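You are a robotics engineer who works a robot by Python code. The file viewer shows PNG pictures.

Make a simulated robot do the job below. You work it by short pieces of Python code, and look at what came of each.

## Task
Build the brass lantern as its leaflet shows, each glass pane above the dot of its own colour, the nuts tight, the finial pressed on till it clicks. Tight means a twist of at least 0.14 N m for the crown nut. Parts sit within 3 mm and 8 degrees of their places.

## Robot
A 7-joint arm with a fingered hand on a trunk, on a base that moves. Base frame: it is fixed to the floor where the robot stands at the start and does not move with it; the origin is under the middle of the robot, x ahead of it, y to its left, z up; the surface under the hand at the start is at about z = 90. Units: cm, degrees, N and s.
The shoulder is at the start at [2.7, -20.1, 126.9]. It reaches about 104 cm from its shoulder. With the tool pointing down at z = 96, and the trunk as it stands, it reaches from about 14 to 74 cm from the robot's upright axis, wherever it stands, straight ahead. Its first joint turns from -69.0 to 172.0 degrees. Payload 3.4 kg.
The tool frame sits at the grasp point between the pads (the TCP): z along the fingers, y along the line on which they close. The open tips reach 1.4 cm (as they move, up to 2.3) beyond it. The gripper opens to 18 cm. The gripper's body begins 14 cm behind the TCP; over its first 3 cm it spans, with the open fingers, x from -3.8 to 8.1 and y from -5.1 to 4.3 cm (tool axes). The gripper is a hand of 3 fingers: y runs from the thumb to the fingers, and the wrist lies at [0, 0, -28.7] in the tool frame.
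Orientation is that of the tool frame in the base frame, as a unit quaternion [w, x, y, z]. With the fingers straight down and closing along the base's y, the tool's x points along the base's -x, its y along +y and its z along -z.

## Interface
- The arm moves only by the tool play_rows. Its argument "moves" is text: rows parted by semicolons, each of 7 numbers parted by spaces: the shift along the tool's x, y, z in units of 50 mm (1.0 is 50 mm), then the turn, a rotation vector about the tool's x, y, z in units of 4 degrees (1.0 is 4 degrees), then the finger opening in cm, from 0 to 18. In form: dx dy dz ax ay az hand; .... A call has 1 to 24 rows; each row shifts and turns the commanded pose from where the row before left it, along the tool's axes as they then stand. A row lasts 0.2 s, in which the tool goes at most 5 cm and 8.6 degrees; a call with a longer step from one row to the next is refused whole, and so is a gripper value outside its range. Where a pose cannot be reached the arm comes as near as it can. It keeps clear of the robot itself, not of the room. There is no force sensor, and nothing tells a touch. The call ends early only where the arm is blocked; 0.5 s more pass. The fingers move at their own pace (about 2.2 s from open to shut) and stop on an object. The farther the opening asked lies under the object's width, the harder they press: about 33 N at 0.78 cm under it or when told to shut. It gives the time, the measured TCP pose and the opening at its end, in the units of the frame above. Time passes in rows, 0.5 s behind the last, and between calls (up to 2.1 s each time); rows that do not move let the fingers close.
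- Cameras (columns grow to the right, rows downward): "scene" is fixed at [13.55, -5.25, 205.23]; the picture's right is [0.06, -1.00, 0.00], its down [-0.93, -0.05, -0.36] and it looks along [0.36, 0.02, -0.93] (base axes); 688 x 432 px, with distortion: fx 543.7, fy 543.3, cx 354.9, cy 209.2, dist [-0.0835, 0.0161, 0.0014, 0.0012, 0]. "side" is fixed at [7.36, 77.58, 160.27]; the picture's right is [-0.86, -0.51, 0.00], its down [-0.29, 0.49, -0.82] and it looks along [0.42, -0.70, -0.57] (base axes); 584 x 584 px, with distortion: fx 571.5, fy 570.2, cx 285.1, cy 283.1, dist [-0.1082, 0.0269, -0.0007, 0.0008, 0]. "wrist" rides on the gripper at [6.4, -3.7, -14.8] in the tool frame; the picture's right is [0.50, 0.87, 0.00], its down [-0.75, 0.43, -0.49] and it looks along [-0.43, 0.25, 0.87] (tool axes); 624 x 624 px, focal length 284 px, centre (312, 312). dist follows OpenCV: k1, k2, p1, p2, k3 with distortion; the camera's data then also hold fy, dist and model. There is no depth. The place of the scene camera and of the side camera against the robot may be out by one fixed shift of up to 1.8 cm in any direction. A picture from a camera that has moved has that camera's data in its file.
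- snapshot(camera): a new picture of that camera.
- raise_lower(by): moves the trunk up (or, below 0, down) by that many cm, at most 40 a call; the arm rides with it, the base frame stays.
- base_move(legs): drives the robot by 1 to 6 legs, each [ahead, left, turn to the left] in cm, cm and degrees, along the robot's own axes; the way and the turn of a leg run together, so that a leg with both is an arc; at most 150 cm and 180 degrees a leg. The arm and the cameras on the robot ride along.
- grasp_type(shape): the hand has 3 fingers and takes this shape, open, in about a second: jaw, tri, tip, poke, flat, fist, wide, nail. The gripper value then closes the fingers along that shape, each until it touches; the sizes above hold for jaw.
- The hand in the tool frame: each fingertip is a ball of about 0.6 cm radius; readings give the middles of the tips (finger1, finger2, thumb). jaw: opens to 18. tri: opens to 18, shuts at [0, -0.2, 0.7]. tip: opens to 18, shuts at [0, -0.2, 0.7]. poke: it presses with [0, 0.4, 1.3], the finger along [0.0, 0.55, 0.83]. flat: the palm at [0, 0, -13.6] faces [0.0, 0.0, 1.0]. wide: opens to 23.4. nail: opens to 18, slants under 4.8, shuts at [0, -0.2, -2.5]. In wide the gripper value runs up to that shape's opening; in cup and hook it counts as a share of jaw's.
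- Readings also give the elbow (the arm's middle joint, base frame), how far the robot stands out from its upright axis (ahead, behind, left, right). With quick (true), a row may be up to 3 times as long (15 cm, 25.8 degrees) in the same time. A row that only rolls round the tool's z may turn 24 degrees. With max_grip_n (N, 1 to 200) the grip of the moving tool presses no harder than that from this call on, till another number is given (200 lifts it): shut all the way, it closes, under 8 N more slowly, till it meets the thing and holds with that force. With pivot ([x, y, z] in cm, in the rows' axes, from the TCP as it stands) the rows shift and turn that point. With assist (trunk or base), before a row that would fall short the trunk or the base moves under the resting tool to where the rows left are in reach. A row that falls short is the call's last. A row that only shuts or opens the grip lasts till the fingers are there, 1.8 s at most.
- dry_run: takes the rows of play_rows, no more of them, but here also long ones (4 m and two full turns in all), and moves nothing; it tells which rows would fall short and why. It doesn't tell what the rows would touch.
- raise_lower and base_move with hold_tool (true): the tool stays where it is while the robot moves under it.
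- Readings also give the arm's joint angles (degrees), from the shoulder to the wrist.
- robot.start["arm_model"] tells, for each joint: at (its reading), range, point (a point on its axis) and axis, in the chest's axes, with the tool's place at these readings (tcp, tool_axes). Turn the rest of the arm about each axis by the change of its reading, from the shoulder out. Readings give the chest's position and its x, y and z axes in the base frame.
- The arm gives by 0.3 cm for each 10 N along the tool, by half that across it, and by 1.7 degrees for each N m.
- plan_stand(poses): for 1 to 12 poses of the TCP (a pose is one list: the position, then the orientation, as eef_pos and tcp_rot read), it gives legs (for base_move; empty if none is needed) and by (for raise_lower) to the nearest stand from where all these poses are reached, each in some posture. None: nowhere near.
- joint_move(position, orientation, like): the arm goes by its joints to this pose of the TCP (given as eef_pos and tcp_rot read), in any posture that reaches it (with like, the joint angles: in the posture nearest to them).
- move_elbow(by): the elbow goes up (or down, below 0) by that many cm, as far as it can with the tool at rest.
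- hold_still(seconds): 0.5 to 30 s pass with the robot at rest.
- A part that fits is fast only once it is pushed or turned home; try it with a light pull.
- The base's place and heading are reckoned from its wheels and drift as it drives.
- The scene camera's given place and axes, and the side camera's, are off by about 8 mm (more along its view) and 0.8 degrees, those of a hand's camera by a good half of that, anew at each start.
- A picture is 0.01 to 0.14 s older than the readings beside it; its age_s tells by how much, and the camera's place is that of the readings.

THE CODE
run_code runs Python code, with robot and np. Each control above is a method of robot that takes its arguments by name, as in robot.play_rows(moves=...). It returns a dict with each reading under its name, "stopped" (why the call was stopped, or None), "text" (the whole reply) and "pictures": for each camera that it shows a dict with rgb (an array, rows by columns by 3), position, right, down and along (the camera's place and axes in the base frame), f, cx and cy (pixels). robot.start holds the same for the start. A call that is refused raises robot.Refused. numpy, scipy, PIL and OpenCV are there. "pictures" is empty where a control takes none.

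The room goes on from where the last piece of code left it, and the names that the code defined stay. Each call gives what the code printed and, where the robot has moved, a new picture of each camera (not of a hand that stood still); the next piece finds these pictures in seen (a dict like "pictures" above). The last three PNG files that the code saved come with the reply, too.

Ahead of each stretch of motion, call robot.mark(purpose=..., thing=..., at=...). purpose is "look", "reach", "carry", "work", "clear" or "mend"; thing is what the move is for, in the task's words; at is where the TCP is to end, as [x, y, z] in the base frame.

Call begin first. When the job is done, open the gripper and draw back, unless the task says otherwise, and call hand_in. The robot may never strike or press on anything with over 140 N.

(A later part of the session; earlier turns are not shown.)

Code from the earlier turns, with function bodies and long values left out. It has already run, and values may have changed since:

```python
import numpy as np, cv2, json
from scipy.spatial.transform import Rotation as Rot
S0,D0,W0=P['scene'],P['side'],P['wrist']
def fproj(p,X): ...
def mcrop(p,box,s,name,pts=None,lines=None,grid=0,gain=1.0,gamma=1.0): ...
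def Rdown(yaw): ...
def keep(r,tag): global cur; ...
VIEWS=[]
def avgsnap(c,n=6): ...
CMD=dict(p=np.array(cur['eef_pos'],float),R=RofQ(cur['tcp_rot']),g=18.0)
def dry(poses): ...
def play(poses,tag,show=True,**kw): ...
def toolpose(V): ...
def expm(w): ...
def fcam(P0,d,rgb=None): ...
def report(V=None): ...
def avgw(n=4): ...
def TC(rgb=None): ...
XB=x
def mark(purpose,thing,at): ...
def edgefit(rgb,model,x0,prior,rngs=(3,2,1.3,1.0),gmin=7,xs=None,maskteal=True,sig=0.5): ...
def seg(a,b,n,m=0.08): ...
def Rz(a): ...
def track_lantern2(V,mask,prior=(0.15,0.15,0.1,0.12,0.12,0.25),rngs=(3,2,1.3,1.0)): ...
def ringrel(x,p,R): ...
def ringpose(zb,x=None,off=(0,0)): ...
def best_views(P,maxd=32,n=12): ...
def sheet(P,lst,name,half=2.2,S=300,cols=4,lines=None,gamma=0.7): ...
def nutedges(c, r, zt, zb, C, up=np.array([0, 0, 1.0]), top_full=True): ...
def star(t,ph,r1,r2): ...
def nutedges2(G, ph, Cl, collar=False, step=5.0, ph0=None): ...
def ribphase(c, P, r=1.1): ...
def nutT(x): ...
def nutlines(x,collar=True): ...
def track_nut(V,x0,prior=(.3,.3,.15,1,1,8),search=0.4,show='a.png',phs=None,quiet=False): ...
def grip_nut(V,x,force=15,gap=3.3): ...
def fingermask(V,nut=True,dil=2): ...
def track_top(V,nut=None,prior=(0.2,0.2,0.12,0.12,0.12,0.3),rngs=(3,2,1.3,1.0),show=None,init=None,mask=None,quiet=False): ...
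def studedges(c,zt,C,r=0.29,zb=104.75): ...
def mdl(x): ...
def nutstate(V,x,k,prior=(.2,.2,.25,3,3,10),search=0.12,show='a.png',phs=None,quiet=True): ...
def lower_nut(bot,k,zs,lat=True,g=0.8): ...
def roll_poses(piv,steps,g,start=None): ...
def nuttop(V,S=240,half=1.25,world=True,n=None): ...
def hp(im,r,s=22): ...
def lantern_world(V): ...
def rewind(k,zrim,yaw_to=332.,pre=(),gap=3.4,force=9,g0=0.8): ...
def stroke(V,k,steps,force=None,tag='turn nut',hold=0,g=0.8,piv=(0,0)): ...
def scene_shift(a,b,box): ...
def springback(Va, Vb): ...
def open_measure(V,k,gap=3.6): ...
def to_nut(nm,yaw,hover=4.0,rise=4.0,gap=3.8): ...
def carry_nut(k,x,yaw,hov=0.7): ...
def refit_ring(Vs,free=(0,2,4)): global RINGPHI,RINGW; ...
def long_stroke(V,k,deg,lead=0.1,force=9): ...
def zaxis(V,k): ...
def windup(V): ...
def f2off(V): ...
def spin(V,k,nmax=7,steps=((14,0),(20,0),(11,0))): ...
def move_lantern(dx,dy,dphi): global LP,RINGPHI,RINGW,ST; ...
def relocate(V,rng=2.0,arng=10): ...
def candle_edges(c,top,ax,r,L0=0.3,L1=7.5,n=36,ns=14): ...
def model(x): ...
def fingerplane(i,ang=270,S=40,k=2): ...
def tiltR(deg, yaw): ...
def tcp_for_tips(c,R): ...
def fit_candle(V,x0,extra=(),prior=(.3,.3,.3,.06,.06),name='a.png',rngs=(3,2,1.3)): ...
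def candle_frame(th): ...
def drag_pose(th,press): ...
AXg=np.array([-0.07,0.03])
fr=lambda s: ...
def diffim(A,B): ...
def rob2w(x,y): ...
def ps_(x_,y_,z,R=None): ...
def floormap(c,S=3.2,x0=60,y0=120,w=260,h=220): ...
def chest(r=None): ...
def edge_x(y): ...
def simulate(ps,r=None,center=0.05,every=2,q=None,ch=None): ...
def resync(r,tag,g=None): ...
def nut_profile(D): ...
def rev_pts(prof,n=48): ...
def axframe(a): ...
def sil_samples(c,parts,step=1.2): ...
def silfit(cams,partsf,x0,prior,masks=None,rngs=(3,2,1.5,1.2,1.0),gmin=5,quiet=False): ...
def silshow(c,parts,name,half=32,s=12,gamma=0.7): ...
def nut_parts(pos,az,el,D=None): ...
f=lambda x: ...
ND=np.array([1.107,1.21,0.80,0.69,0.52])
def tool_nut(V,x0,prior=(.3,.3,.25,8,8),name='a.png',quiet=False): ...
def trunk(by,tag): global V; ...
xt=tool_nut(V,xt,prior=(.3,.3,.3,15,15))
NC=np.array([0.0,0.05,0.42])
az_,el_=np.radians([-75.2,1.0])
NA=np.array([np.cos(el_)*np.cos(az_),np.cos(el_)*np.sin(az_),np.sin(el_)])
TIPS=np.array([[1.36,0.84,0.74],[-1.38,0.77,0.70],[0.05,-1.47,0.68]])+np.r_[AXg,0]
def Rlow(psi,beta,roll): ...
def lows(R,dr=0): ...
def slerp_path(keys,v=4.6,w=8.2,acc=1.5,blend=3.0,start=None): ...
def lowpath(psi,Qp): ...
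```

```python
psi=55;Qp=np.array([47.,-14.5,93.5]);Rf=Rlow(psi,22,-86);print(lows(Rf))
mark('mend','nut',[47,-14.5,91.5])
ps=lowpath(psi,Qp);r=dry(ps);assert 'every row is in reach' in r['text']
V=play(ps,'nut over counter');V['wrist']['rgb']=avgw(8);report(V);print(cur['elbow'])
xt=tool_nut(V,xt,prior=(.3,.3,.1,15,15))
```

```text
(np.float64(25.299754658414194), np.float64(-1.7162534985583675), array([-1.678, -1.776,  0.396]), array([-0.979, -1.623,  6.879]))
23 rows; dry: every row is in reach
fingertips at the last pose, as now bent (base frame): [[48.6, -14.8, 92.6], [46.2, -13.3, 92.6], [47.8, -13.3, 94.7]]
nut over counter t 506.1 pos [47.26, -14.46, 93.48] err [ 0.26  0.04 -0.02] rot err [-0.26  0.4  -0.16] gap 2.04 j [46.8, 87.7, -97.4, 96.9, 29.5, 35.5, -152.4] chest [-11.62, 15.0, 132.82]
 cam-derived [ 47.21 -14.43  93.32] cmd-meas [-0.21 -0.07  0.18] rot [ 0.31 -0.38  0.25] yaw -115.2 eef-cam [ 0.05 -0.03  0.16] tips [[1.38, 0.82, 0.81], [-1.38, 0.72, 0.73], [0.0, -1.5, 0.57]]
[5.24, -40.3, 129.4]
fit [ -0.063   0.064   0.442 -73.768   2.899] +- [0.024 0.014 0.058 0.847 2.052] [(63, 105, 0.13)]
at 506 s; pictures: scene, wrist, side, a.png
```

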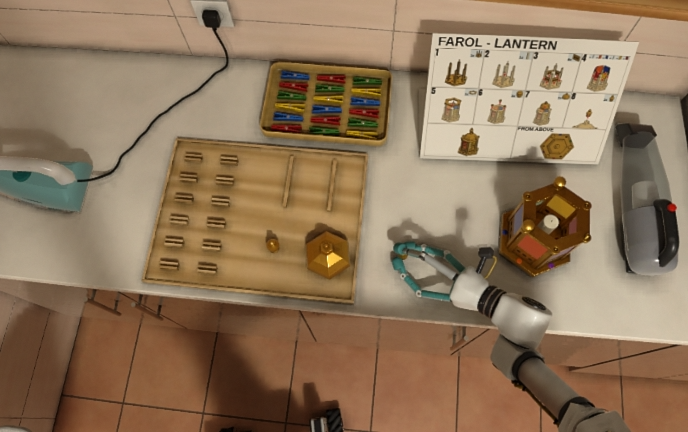

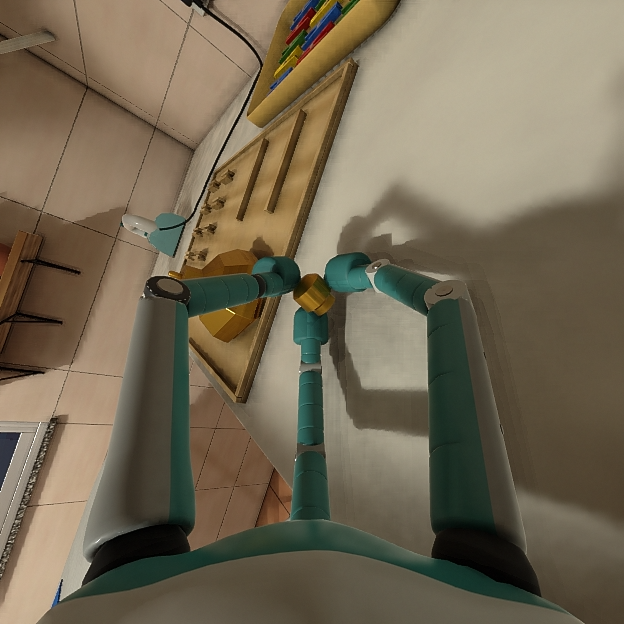

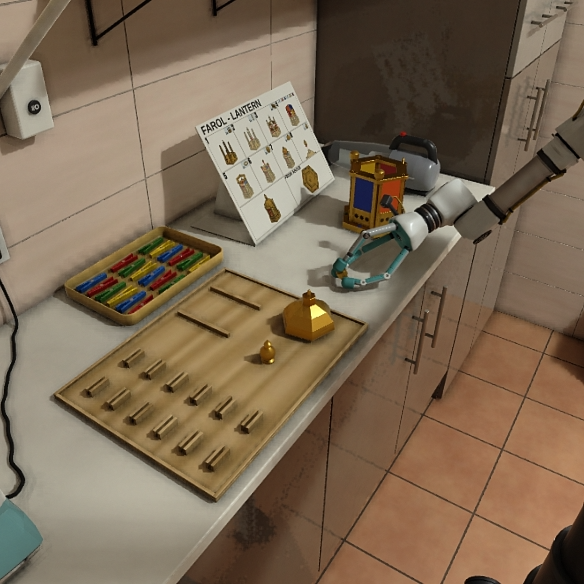

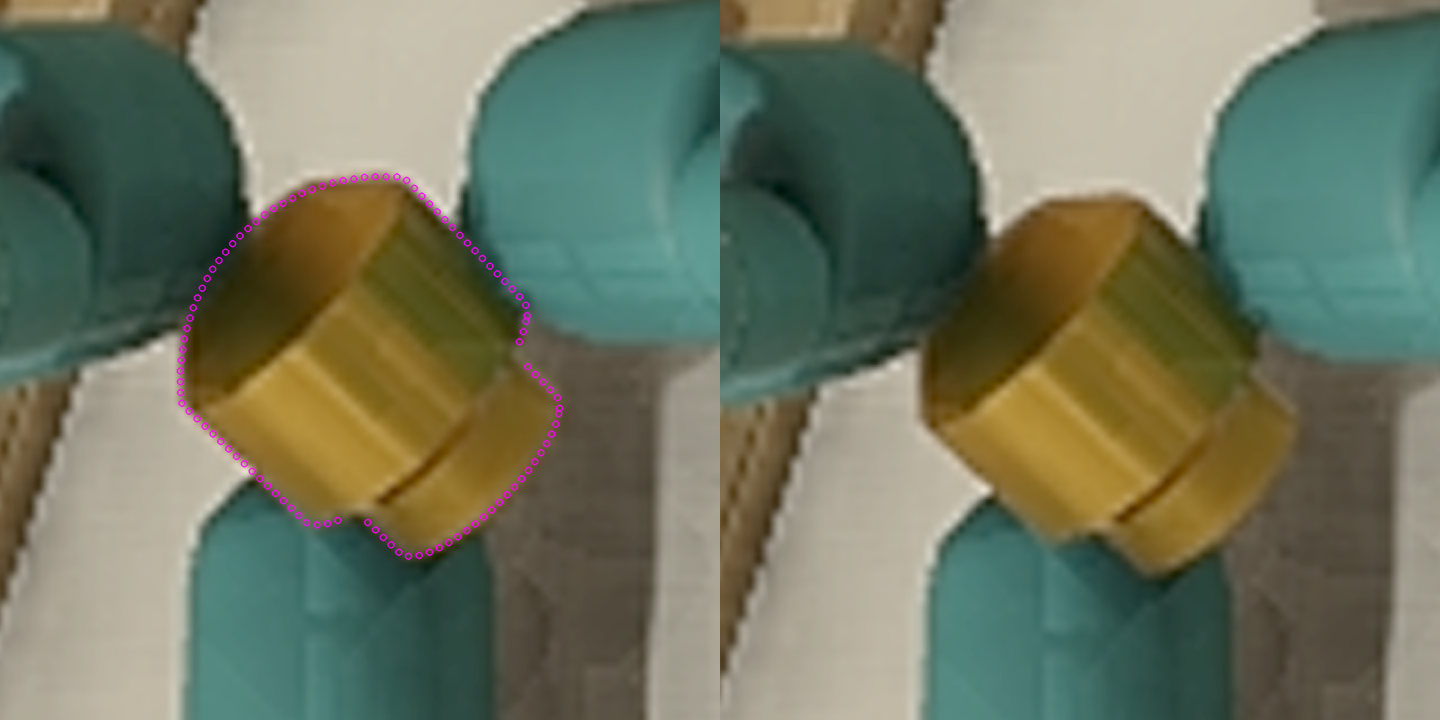

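```python
def nut_arcs(c,x):
    a=np.array([np.cos(np.radians(x[4]))*np.cos(np.radians(x[3])),np.cos(np.radians(x[4]))*np.sin(np.radians(x[3])),np.sin(np.radians(x[4]))])
    d=np.array(c['position'])-x[:3];d-=a*(d@a);d/=np.linalg.norm(d);e=np.cross(a,d);A=[];B=[]
    def arc(r,s,lim,n):
        t=np.radians(np.linspace(-lim,lim,n));f=lambda t:x[:3]+a*s+r*(np.cos(t)[:,None]*d+np.sin(t)[:,None]*e);A.append(f(t));B.append(f(t+0.02))
    arc(1.107,0.605,75,30);arc(0.8,-1.295,70,24)
    for sg in (1,-1):
        for r,s0,s1,n in ((1.107,0.55,-0.55,12),(0.8,-0.85,-1.25,5)):
            p_,q_=seg(x[:3]+a*s0+e*r*sg+d*r*r/17,x[:3]+a*s1+e*r*sg+d*r*r/17,n);A.append(p_);B.append(q_)
    return fproj(c,np.vstack(A)),fproj(c,np.vstack(B))
def nut_el(V,x0):
    c=TC();x,inf=edgefit(V['wrist']['rgb'],lambda x:nut_arcs(c,x),x0,np.array([.2,.2,.1,10,10]),rngs=(1.5,1.2,1.0),gmin=4,sig=0.3);print(V['tag'],x.round(2),inf['sd'].round(2),inf['n'],'%.2f'%inf['med']);return x
for v in VIEWS[-7:]:
    if v['tag']=='at nut on floor': nut_el(v,np.array([-0.08,-0.1,0.4,-89.5,0]))
    elif v['tag'] in('lift nut','trunk up','nut over counter'): xe=nut_el(v,np.array([-0.02,0.06,0.43,-75,1.]))
```

```text
at nut on floor [ -0.05  -0.12   0.3  -89.14  -0.65] [0.02 0.02 0.06 0.42 0.54] 84 0.12
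lift nut [ -0.05   0.07   0.45 -76.11   2.3 ] [0.03 0.02 0.06 0.39 0.59] 69 0.14
trunk up [ -0.03   0.09   0.5  -75.95   2.37] [0.03 0.02 0.06 0.35 0.6 ] 67 0.11
trunk up [ -0.01   0.06   0.42 -75.7    1.93] [0.02 0.02 0.06 0.33 0.56] 67 0.09
nut over counter [ -0.1    0.09   0.52 -74.87   4.22] [0.03 0.02 0.06 0.35 0.63] 66 0.08
at 506 s; pictures: none, as the robot has not moved
```

```python
NC=np.array([-0.06,0.08,0.47]);az_,el_=np.radians([-75.2,4.7]);NA=np.array([np.cos(el_)*np.cos(az_),np.cos(el_)*np.sin(az_),np.sin(el_)])
p,R=toolpose(V);dR=CMD['R']@R.T;print('now',lows(R))
Rw=Rlow(psi,21.2,-85);print('want',lows(Rw))
Rc=dR@Rw;tgt=CMD['p']+[0,0,91.68-p[2]]
P=CMD['p'].copy()
ps=[(P+(tgt-P)*f,expm(np.degrees(Rot.from_matrix(Rc@CMD['R'].T).as_rotvec())*min(1,f*1.5))@CMD['R'],0.8) for f in (0.2,0.52,0.78,0.93,1.0)]
imA=V['wrist']['rgb'];V=play(ps,'nut down on counter');V['wrist']['rgb']=avgw(8);report(V)
xe=nut_el(V,xe);print(lows(toolpose(V)[1]))
mcrop(dict(TC(),rgb=V['wrist']['rgb']),(260,220,480,460),5,'a.png',gamma=0.6)
Sd=fcam(D0,XB[12:18],avgsnap('side')['rgb']);mcrop(Sd,(315,215,435,310),9,'b.png',gamma=0.7);
```

```text
now (np.float64(29.20897104030153), np.float64(-1.777890951554859), array([-1.685, -1.775,  0.386]), array([-0.933, -1.551,  6.916]))
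want (np.float64(27.625294280328077), np.float64(-1.767459505437372), array([-1.651, -1.794,  0.41 ]), array([-0.992, -1.802,  6.8  ]))
nut down on counter t 507.7 pos [47.16, -14.46, 91.95] err [0.16  0.04  0.088] rot err [-0.19  0.44 -0.1 ] gap 1.96 j [45.2, 85.6, -97.7, 94.3, 31.7, 38.3, -156.0] chest [-11.67, 15.02, 132.82]
 cam-derived [ 47.2  -14.44  92.04] cmd-meas [-0.2  -0.06 -0.17] rot [ 0.13 -0.49  0.05] yaw -111.63 eef-cam [-0.04 -0.02 -0.09] tips [[1.23, 0.71, 0.76], [-1.42, 0.63, 0.66], [0.01, -1.53, 0.7]]
nut down on counter [ -0.11   0.02   0.51 -72.44   5.44] [0.03 0.02 0.06 0.31 0.6 ] 69 0.12
(np.float64(27.616727608249477), np.float64(-1.7666445703343938), array([-1.655, -1.789,  0.412]), array([-1.02 , -1.798,  6.798]))
side diff 0.8226283464690061
at 508 s; pictures: scene, wrist, side, a.png, b.png
```

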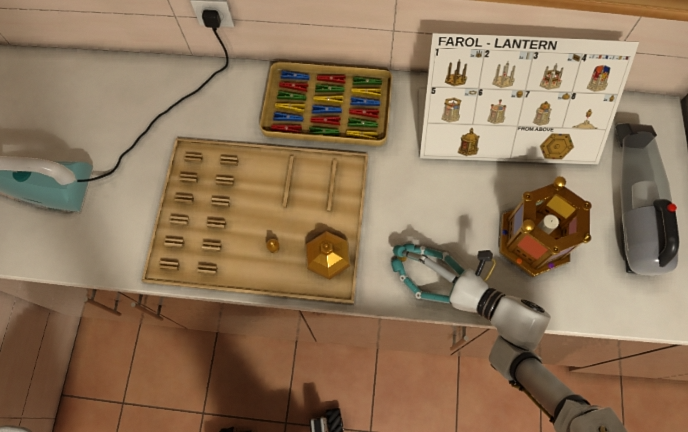

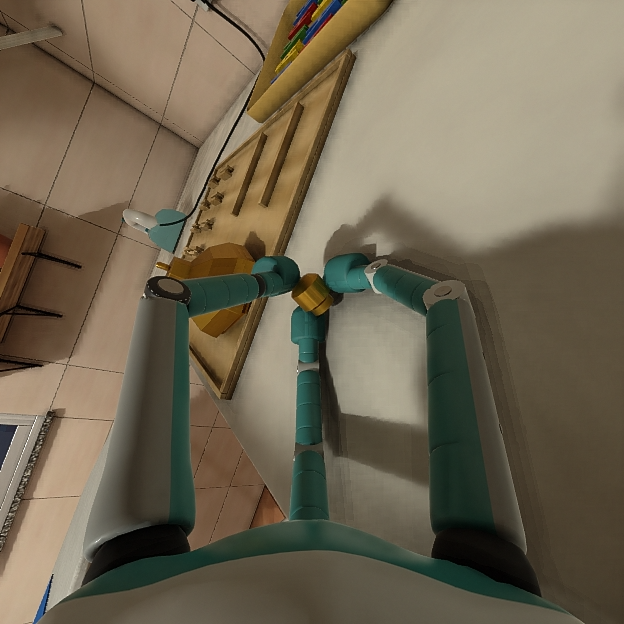

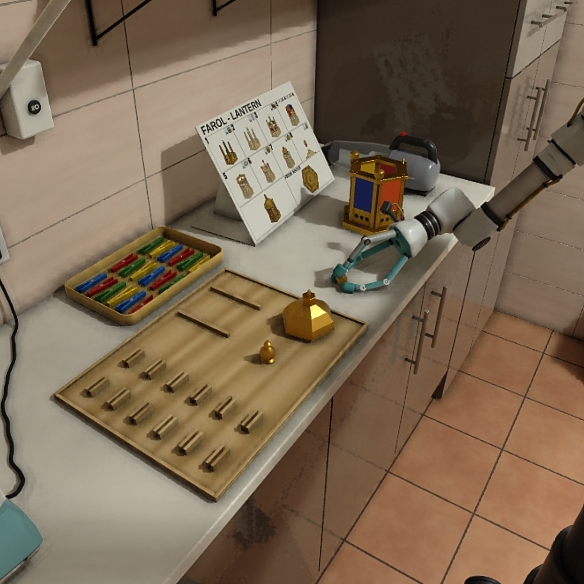

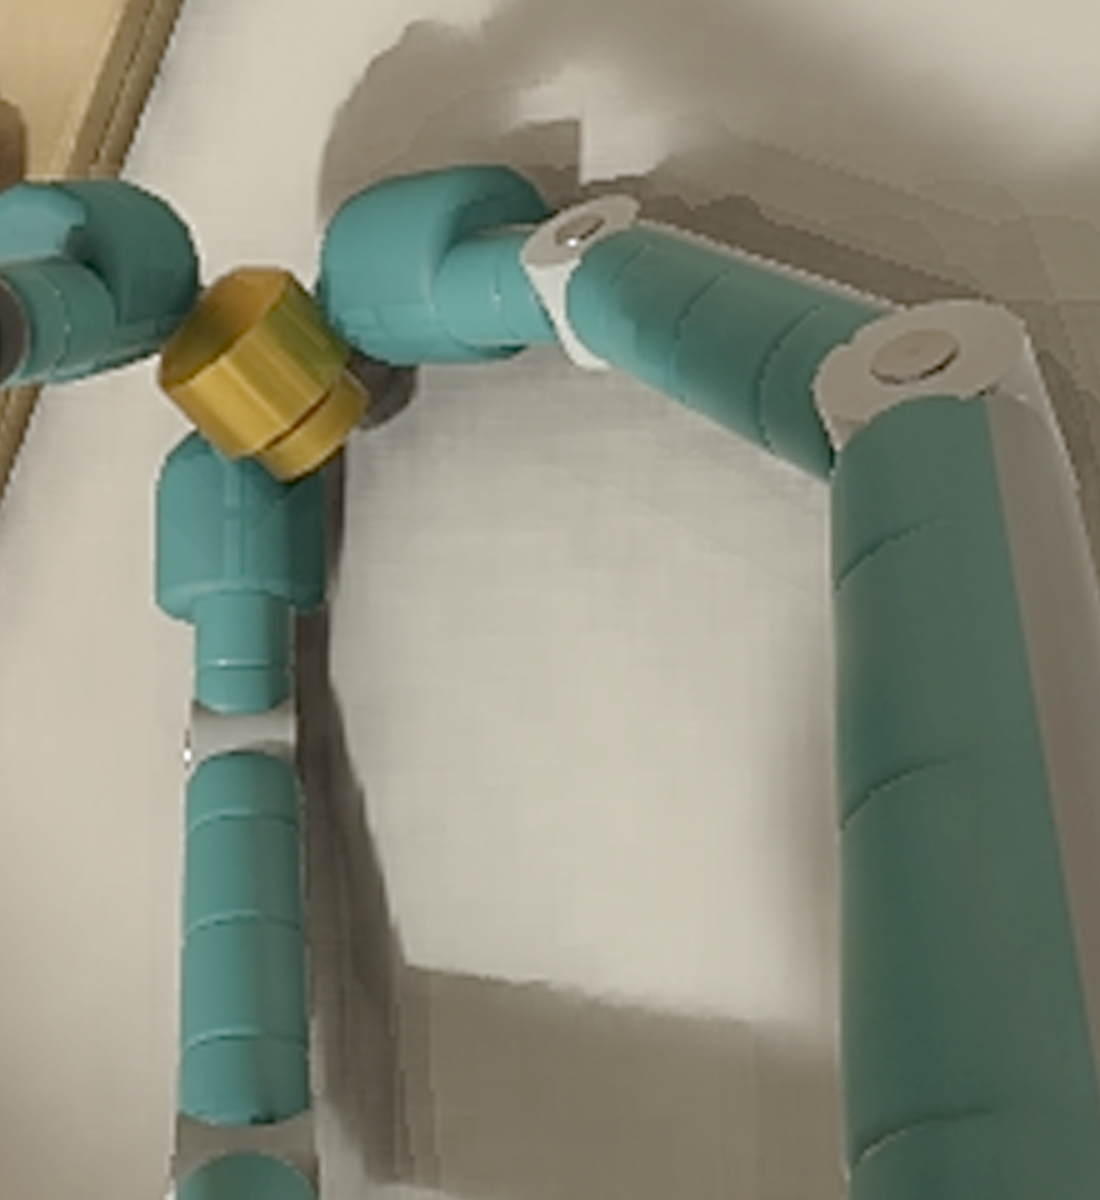

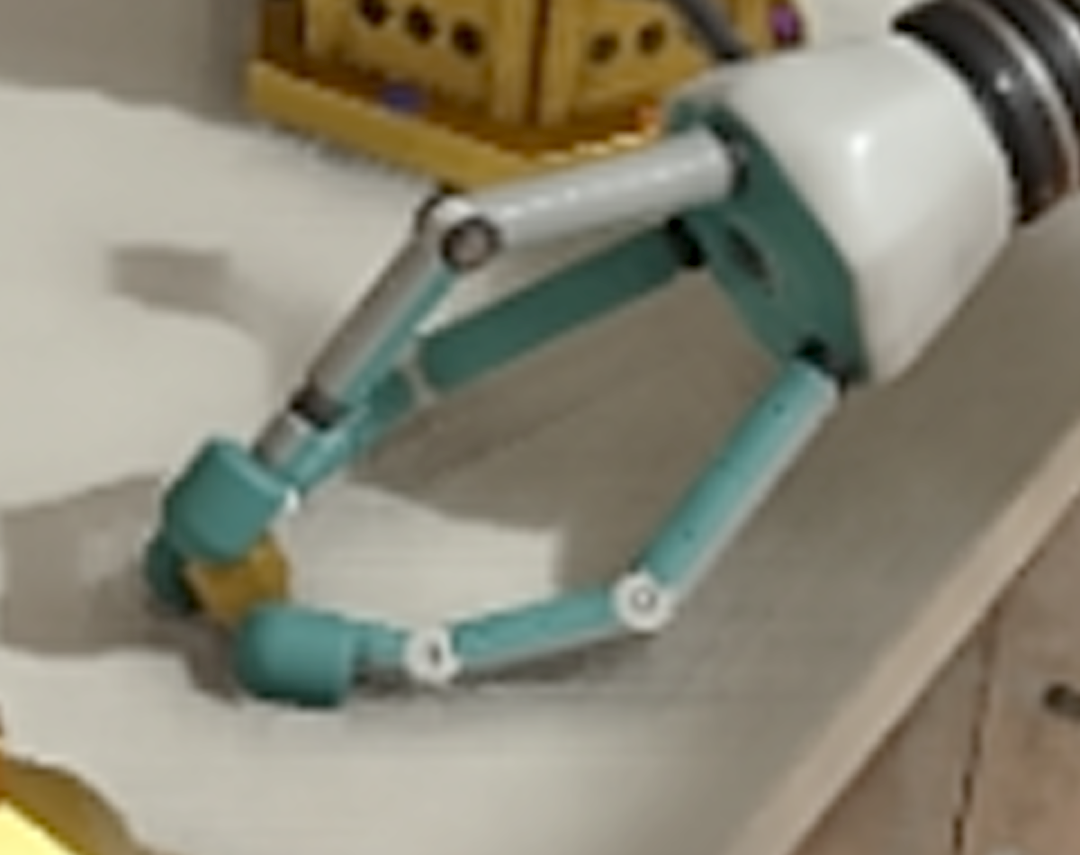

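```python
def lows2(R,NCx=None,NAx=None,tips=None):
    u=R[2];NCx=NC if NCx is None else NCx;NAx=NA if NAx is None else NAx;tips=TIPS if tips is None else tips
    nut=(np.vstack(rev_pts(nut_profile(ND)))@axframe(NAx).T+NCx)@u;out=[]
    for t,a in zip(tips,(30,150,270)):
        e=np.array([np.cos(np.radians(a)),np.sin(np.radians(a)),0]);c0=t+e*0.55-[0,0,0.3];c1=c0+(e*0.545-[0,0,0.84])*1.3;out.append(min(u@c0,u@c1)-1.0)
    return nut.min(),np.array(out)
NC=np.array([-0.09,0.05,0.48]);az_,el_=np.radians([-73.5,5.5]);NA=np.array([np.cos(el_)*np.cos(az_),np.cos(el_)*np.sin(az_),np.sin(el_)])
print(lows2(toolpose(V)[1]))
Rv=Rlow(58,85.5,-73.5);print(Rv@NA,lows2(Rv))
for b in (30,45,60,75): print(b,lows2(Rlow(56,b,-80)))
P=CMD['p'].copy()
tg=np.array([P[0],P[1],91.75])
ps=slerp_path([(P+[0,0,0.9],dR@Rlow(55.5,26,-84),0.8,1.0),(P+[0,0,0.9],dR@Rlow(58,80,-74),0.8),(tg,dR@Rv,0.8,1.2)],blend=0.8,acc=1.0)
print([(q[0][2].round(2),round(float(np.degrees(np.arcsin(-q[1][2,2]))))) for q in ps]);out=simulate(ps,every=3);r=dry(ps)
```

```text
(np.float64(-1.7461170305729372), array([-2.085, -2.294,  0.711]))
[ 0.53   0.848 -0.017] (np.float64(-1.6001378729713343), array([-1.485, -1.523, -1.23 ]))
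30 (np.float64(-1.8135886663923284), array([-1.931, -2.407,  0.504]))
45 (np.float64(-1.8232100475099409), array([-1.892, -2.268,  0.115]))
60 (np.float64(-1.710047812124256), array([-1.791, -2.043, -0.351]))
75 (np.float64(-1.67012741184657), array([-1.637, -1.747, -0.861]))
[(np.float64(92.13), 22), (np.float64(92.44), 24), (np.float64(92.71), 25), (np.float64(92.76), 28), (np.float64(92.76), 32), (np.float64(92.76), 37), (np.float64(92.76), 44), (np.float64(92.76), 52), (np.float64(92.76), 60), (np.float64(92.76), 67), (np.float64(92.76), 73), (np.float64(92.76), 77), (np.float64(92.7), 80), (np.float64(92.36), 82), (np.float64(91.99), 84), (np.float64(91.75), 85)]
[ 47. -15.  92.] elbow [  5. -40. 128.] wrist [ 32. -36. 103.] q [  43.   85.  -95.   93.   30.   38. -154.] err 0.00
[ 47. -15.  93.] elbow [  5. -41. 129.] wrist [ 33. -36. 106.] q [  40.   87.  -88.   95.   18.   33. -144.] err 0.00
[ 47. -15.  93.] elbow [  5. -41. 130.] wrist [ 36. -32. 113.] q [  47.   87.  -83.   91.  -30.   32. -100.] err 0.00
[ 47. -15.  93.] elbow [ 10. -39. 128.] wrist [ 41. -24. 119.] q [ 60.  80. -78.  88. -77.  55. -60.] err 0.00
[ 47. -15.  93.] elbow [ 14. -36. 128.] wrist [ 44. -19. 121.] q [ 66.  73. -78.  86. -90.  70. -51.] err 0.00
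[ 47. -15.  92.] elbow [ 16. -35. 127.] wrist [ 46. -17. 120.] q [ 68.  70. -79.  84. -94.  75. -49.] err 0.00
16 rows; dry: every row is in reach
fingertips at the last pose, as now bent (base frame): [[48.3, -15.3, 91.1], [45.7, -14.5, 91.0], [47.6, -12.8, 91.2]]
at 508 s; pictures: scene, wrist, side
```

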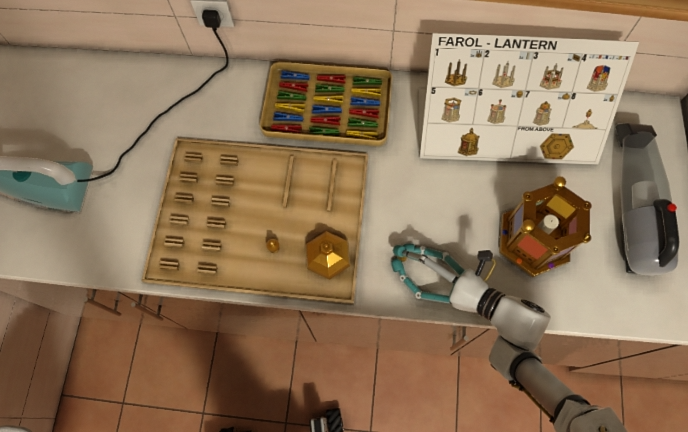

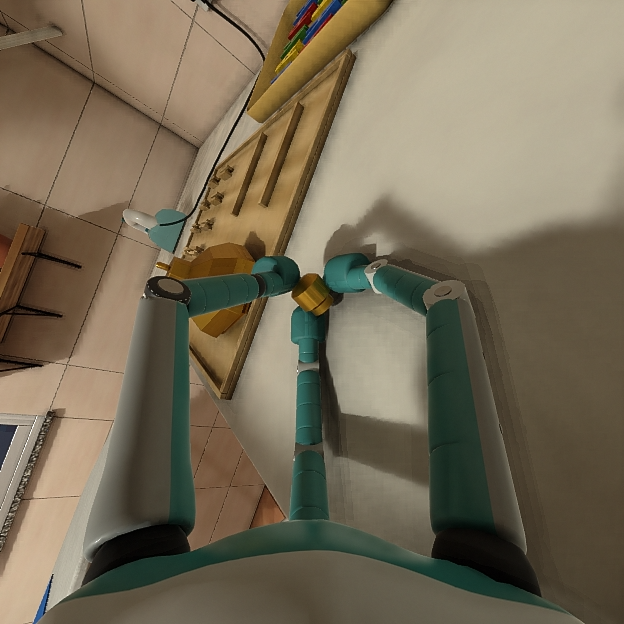

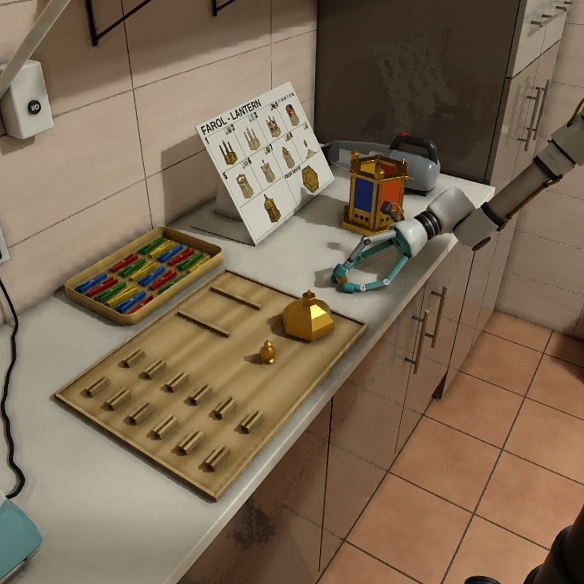

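```python
V=play(ps,'nut lying low');V['wrist']['rgb']=avgw(8);report(V)
xe=nut_el(V,xe);p,R=toolpose(V);print(p[2]+lows2(R)[0],p[2]+lows2(R)[1])
mcrop(dict(TC(),rgb=V['wrist']['rgb']),(250,220,390,350),7,'a.png',gamma=0.6);
```

```text
nut lying low t 511.6 pos [47.13, -14.43, 91.77] err [0.13 0.07 0.02] rot err [-0.32  0.16 -0.06] gap 2.02 j [79.5, 70.3, -93.9, 85.6, -90.6, 71.5, -47.9] chest [-11.51, 15.24, 132.84]
 cam-derived [ 47.18 -14.47  91.9 ] cmd-meas [-0.18 -0.03 -0.15] rot [ 0.22 -0.16 -0.03] yaw -105.16 eef-cam [-0.05  0.04 -0.13] tips [[1.23, 0.71, 0.76], [-1.3, 0.65, 0.62], [-0.01, -1.44, 0.61]]
nut lying low [ -0.04  -0.01   0.29 -74.23   3.29] [0.03 0.02 0.06 0.31 0.59] 78 0.14
90.29987633646257 [90.416 90.367 90.674]
at 512 s; pictures: scene, wrist, side, a.png
```

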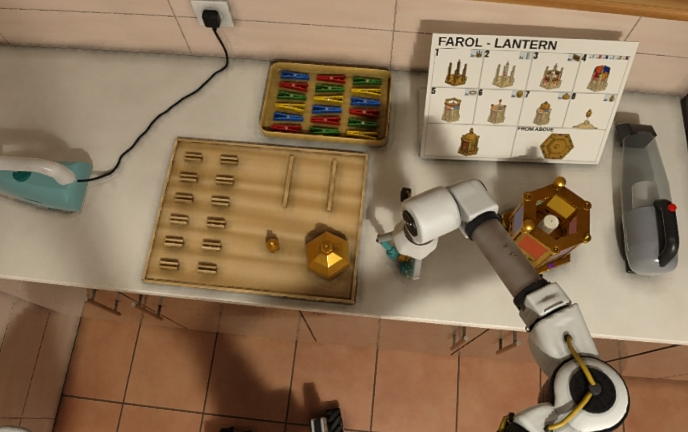

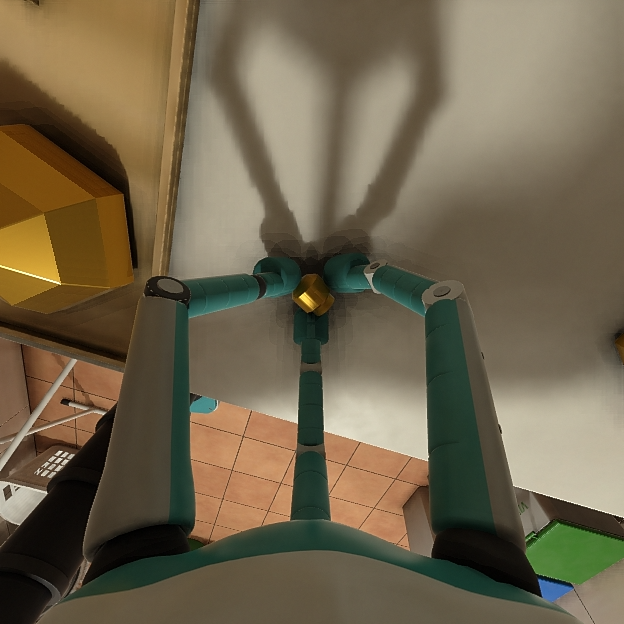

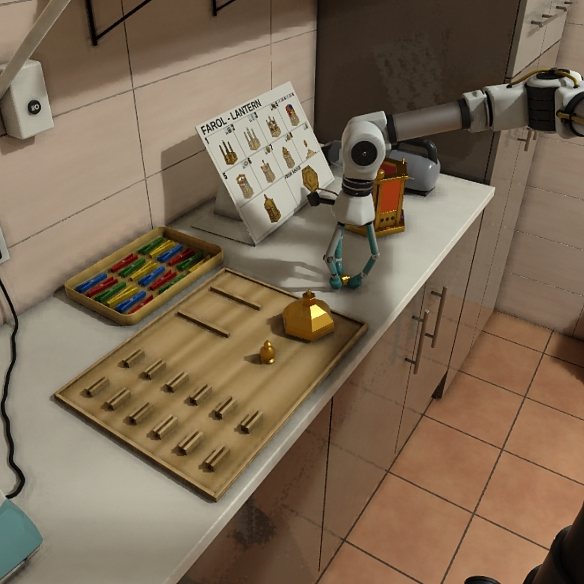

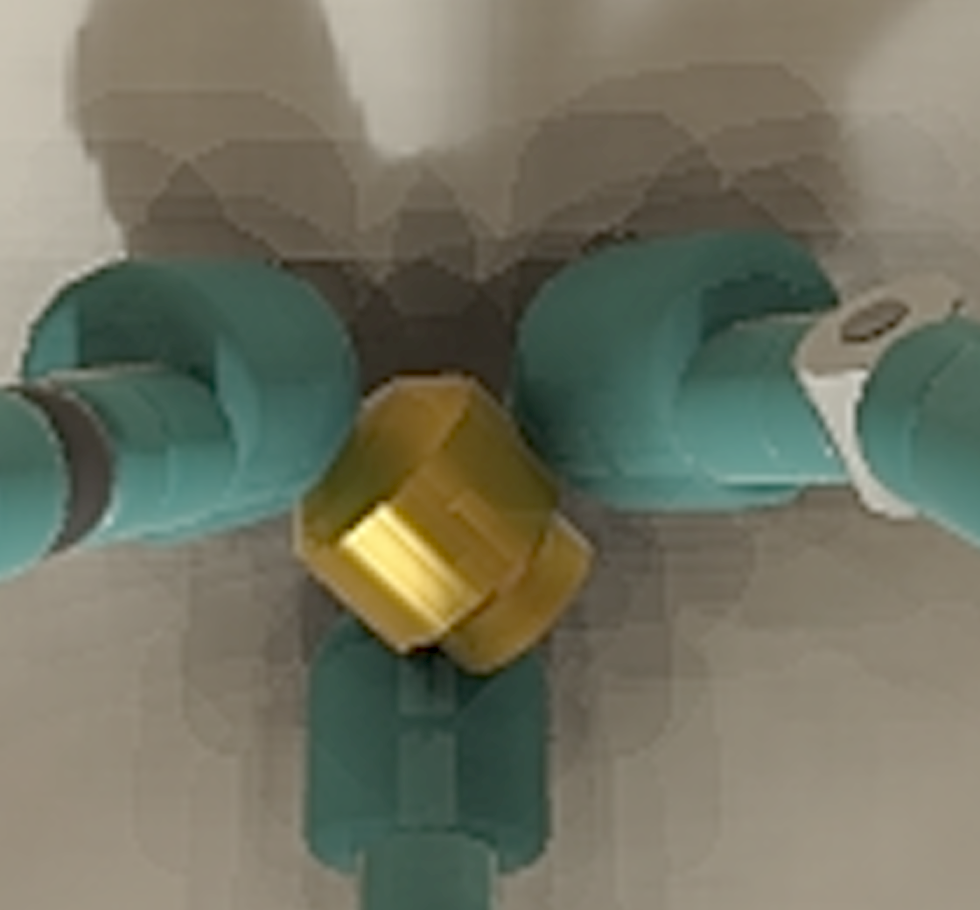

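```python
P=CMD['p'].copy();R1=dR@Rlow(58,88.5,-73.5);Rm_=expm(np.degrees(Rot.from_matrix(R1@CMD['R'].T).as_rotvec())*0.6)@CMD['R']
ps=[(P+[0,0,-0.25],Rm_,0.8),(P+[0,0,-0.43],R1,0.8),(P+[0,0,-0.45],R1,0.8),(P+[0,0,-0.45],R1,2.4),(P+[0,0,-0.3],R1,3.7),(P+[0,0,-0.25],R1,3.7)]
V=play(ps,'nut laid down');V['wrist']['rgb']=avgw(8);report(V)
xt=tool_nut(V,np.r_[-0.05,0.03,0.55,-74,1.5],prior=(.5,.5,.25,15,3));xe=nut_el(V,xt);p,R=toolpose(V);print('nut world',p+R@xt[:3],p+R@xe[:3])
```

```text
nut laid down t 514.1 pos [47.15, -14.36, 91.56] err [0.15 0.14 0.06] rot err [-0.01  0.04  0.07] gap 3.77 j [80.0, 68.3, -94.4, 84.5, -92.0, 74.0, -46.6] chest [-11.51, 15.26, 132.84]
 cam-derived [ 47.12 -14.36  91.63] cmd-meas [-0.12 -0.14 -0.13] rot [ 0.08 -0.23 -0.03] yaw -105.21 eef-cam [ 0.03  0.   -0.07] tips [[2.17, 1.28, 0.76], [-2.08, 1.2, 0.72], [0.02, -2.44, 0.69]]
fit [ -0.168  -0.066   0.247 -75.619   1.308] +- [0.019 0.011 0.045 0.591 1.456] [(104, 107, 0.11)]
nut laid down [ -0.15  -0.08   0.21 -75.37   0.73] [0.02 0.02 0.05 0.41 0.57] 78 0.07
nut world [ 46.978 -14.25   91.384] [ 46.999 -14.239  91.422]
at 514 s; pictures: scene, wrist, side, a.png
```

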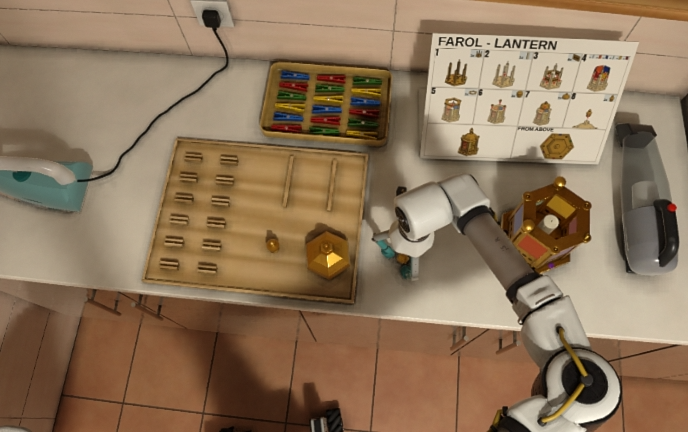

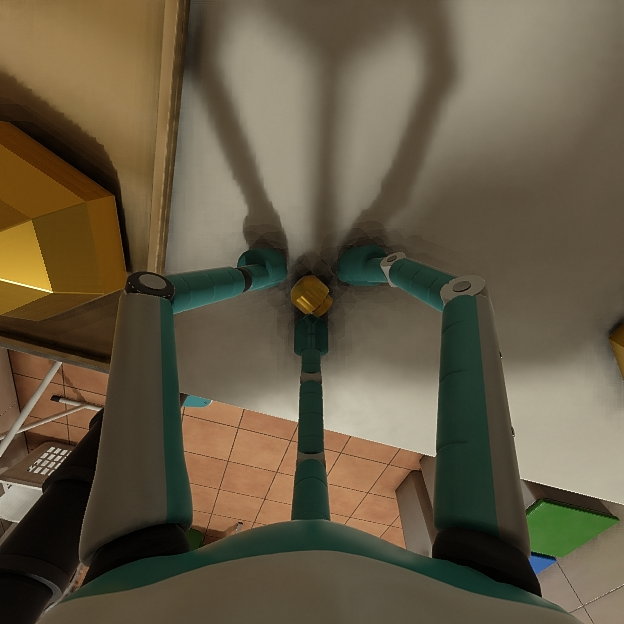

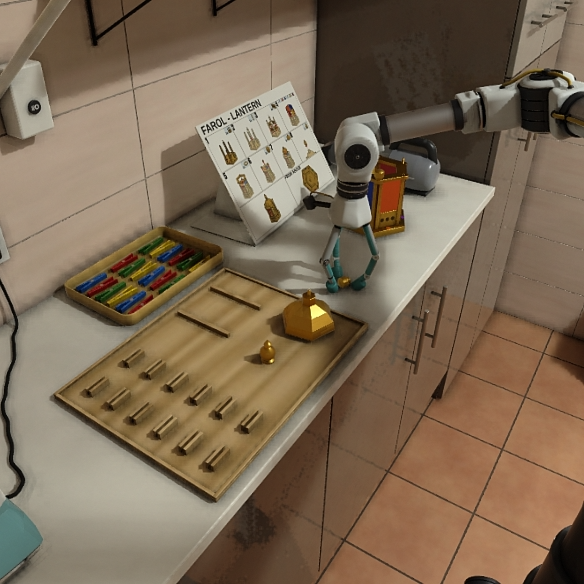

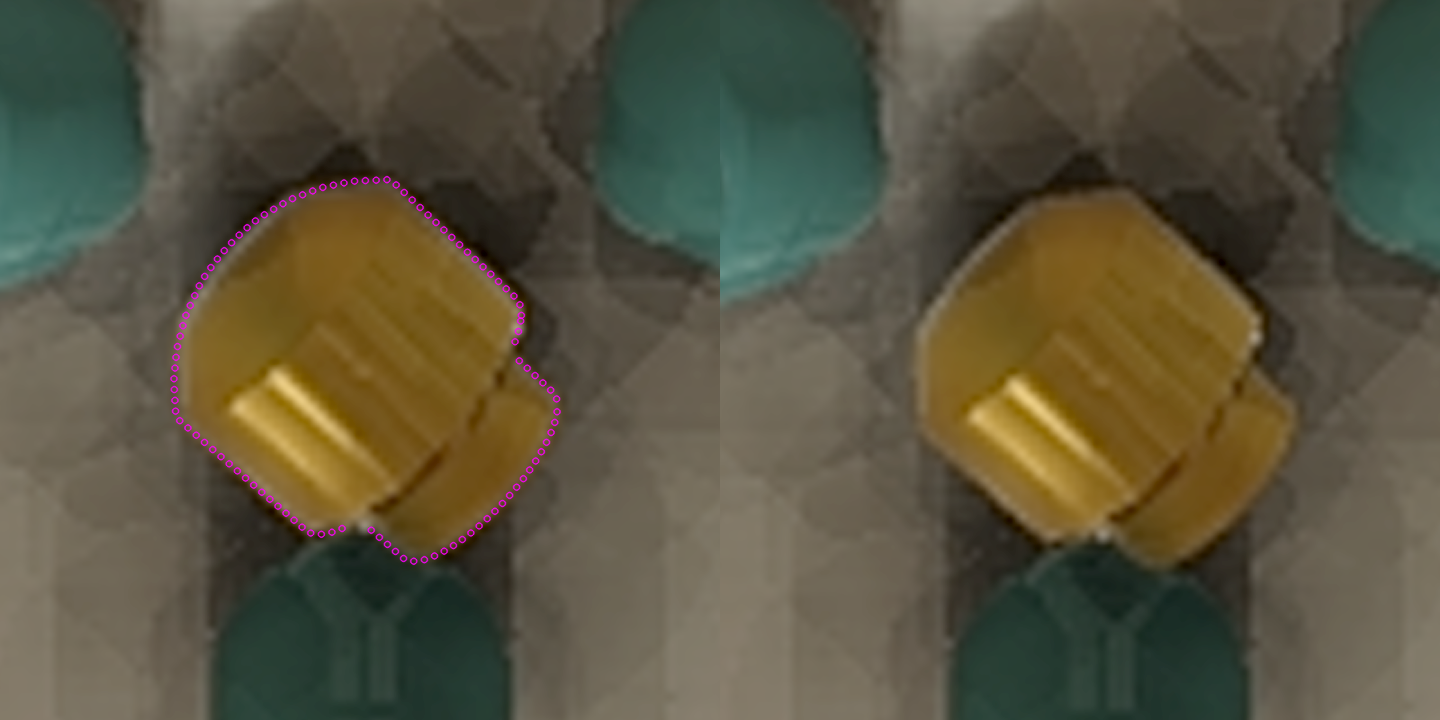

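```python
p,R=toolpose(V);nw=p+R@np.array([-0.25,-0.02,0.45]);capw=R@np.array([np.cos(np.radians(-75.5)),np.sin(np.radians(-75.5)),0]);caz=np.degrees(np.arctan2(capw[1],capw[0]));print(nw,caz)
dR=CMD['R']@R.T;off=CMD['p']-p
Rw=Rlow(caz,90,-90);want=nw-Rw@np.array([AXg[0],AXg[1]+1.44,0.36])
P=CMD['p'].copy();rv_=np.degrees(Rot.from_matrix(dR@Rw@CMD['R'].T).as_rotvec());Rs_=CMD['R'].copy()
ps=[(P+(want+off-P)*f+[0,0,0.1*(f<1)],expm(rv_*g)@Rs_,3.7) for f,g in ((0.1,0.35),(0.4,0.8),(0.8,1.0),(1.0,1.0))]
V=play(ps,'at nut');V['wrist']['rgb']=avgw(8);report(V)
xt=tool_nut(V,np.r_[AXg[0],AXg[1]+1.44,0.36,-90,0],prior=(.5,.5,.03,15,3))
```

```text
[ 46.891 -14.268  91.179] 60.28455402370328
at nut t 515.2 pos [47.81, -13.0, 91.38] err [ 0.249  0.161 -0.029] rot err [-0.11  0.12 -0.05] gap 3.77 j [80.1, 65.4, -94.0, 83.1, -93.1, 76.1, -30.2] chest [-11.49, 15.28, 132.84]
 cam-derived [ 47.62 -13.04  91.46] cmd-meas [-0.06 -0.12 -0.05] rot [ 0.09 -0.19  0.08] yaw -119.83 eef-cam [ 0.19  0.04 -0.08] tips [[2.17, 1.28, 0.76], [-2.08, 1.2, 0.72], [-0.01, -2.41, 0.69]]
fit [ -0.039   1.377   0.324 -89.655  -0.567] +- [0.011 0.009 0.026 0.76  1.469] [(104, 104, 0.22)]
at 515 s; pictures: scene, wrist, side, a.png
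```

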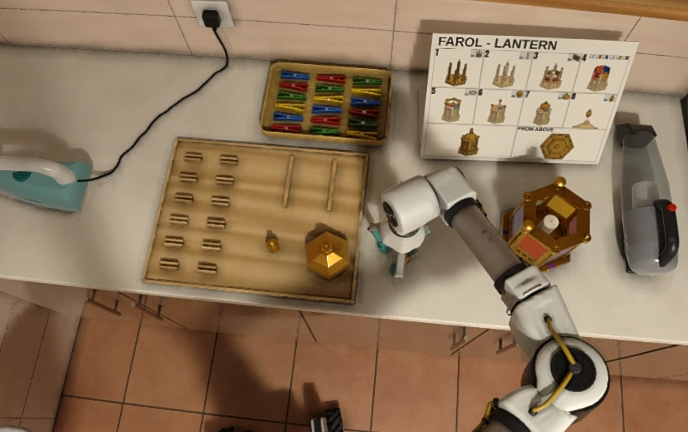

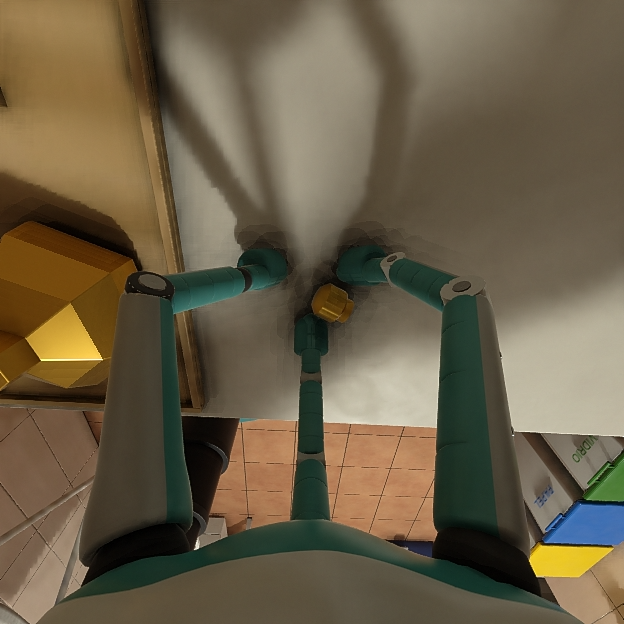

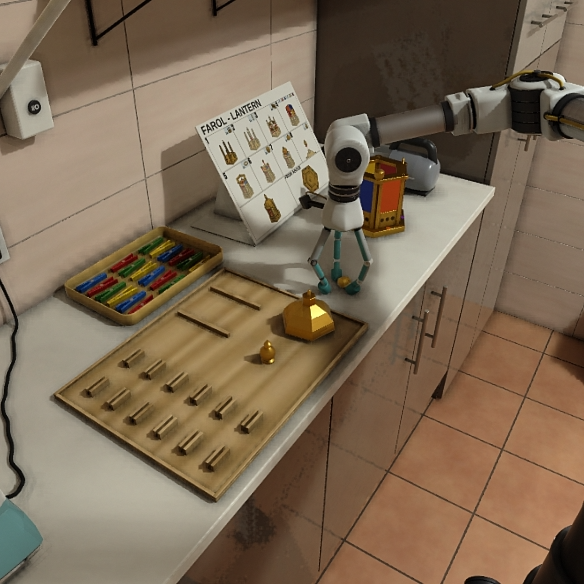

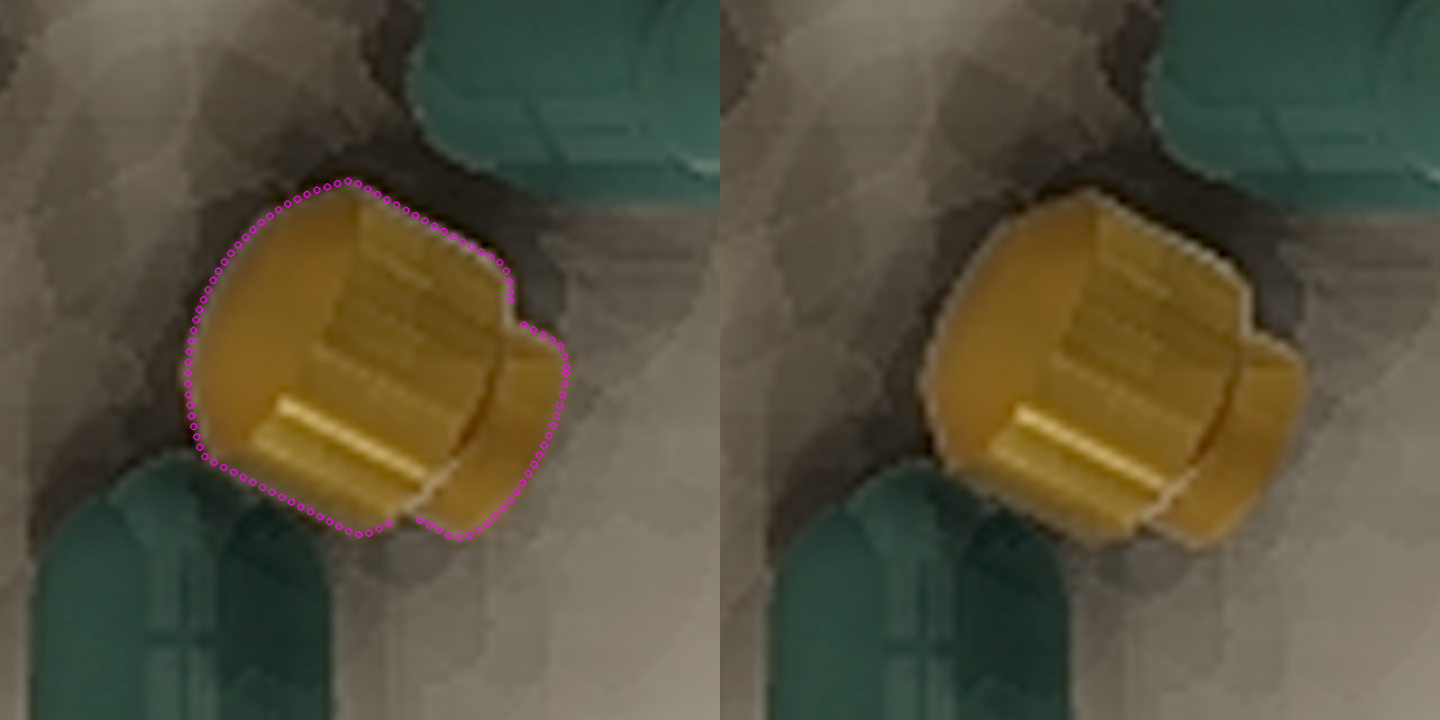

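```python
V=play([(CMD['p'],CMD['R'],1.9)]*2,'pinch nut',max_grip_n=5);V['wrist']['rgb']=avgw(8);report(V);print(np.linalg.norm(V['tips'][:,:2],axis=1))
xt=tool_nut(V,xt,prior=(.5,.5,.05,15,5),name='b.png')
```

```text
pinch nut t 516.7 pos [47.81, -12.99, 91.34] err [ 0.249  0.171 -0.069] rot err [-0.03 -0.02  0.09] gap 2.23 j [80.1, 65.4, -94.0, 83.1, -93.2, 76.0, -30.3] chest [-11.49, 15.27, 132.84]
 cam-derived [ 47.61 -13.03  91.42] cmd-meas [-0.05 -0.13 -0.01] rot [ 0.08 -0.15 -0.02] yaw -119.73 eef-cam [ 0.2   0.04 -0.08] tips [[1.47, 0.58, 0.57], [-1.43, 0.67, 0.6], [-0.01, -1.19, 0.48]]
[1.58  1.579 1.19 ]
fit [  0.011   1.074   0.213 -92.909  -5.891] +- [0.018 0.013 0.037 0.816 1.615] [(75, 105, 0.2)]
at 517 s; pictures: scene, wrist, side, b.png
```

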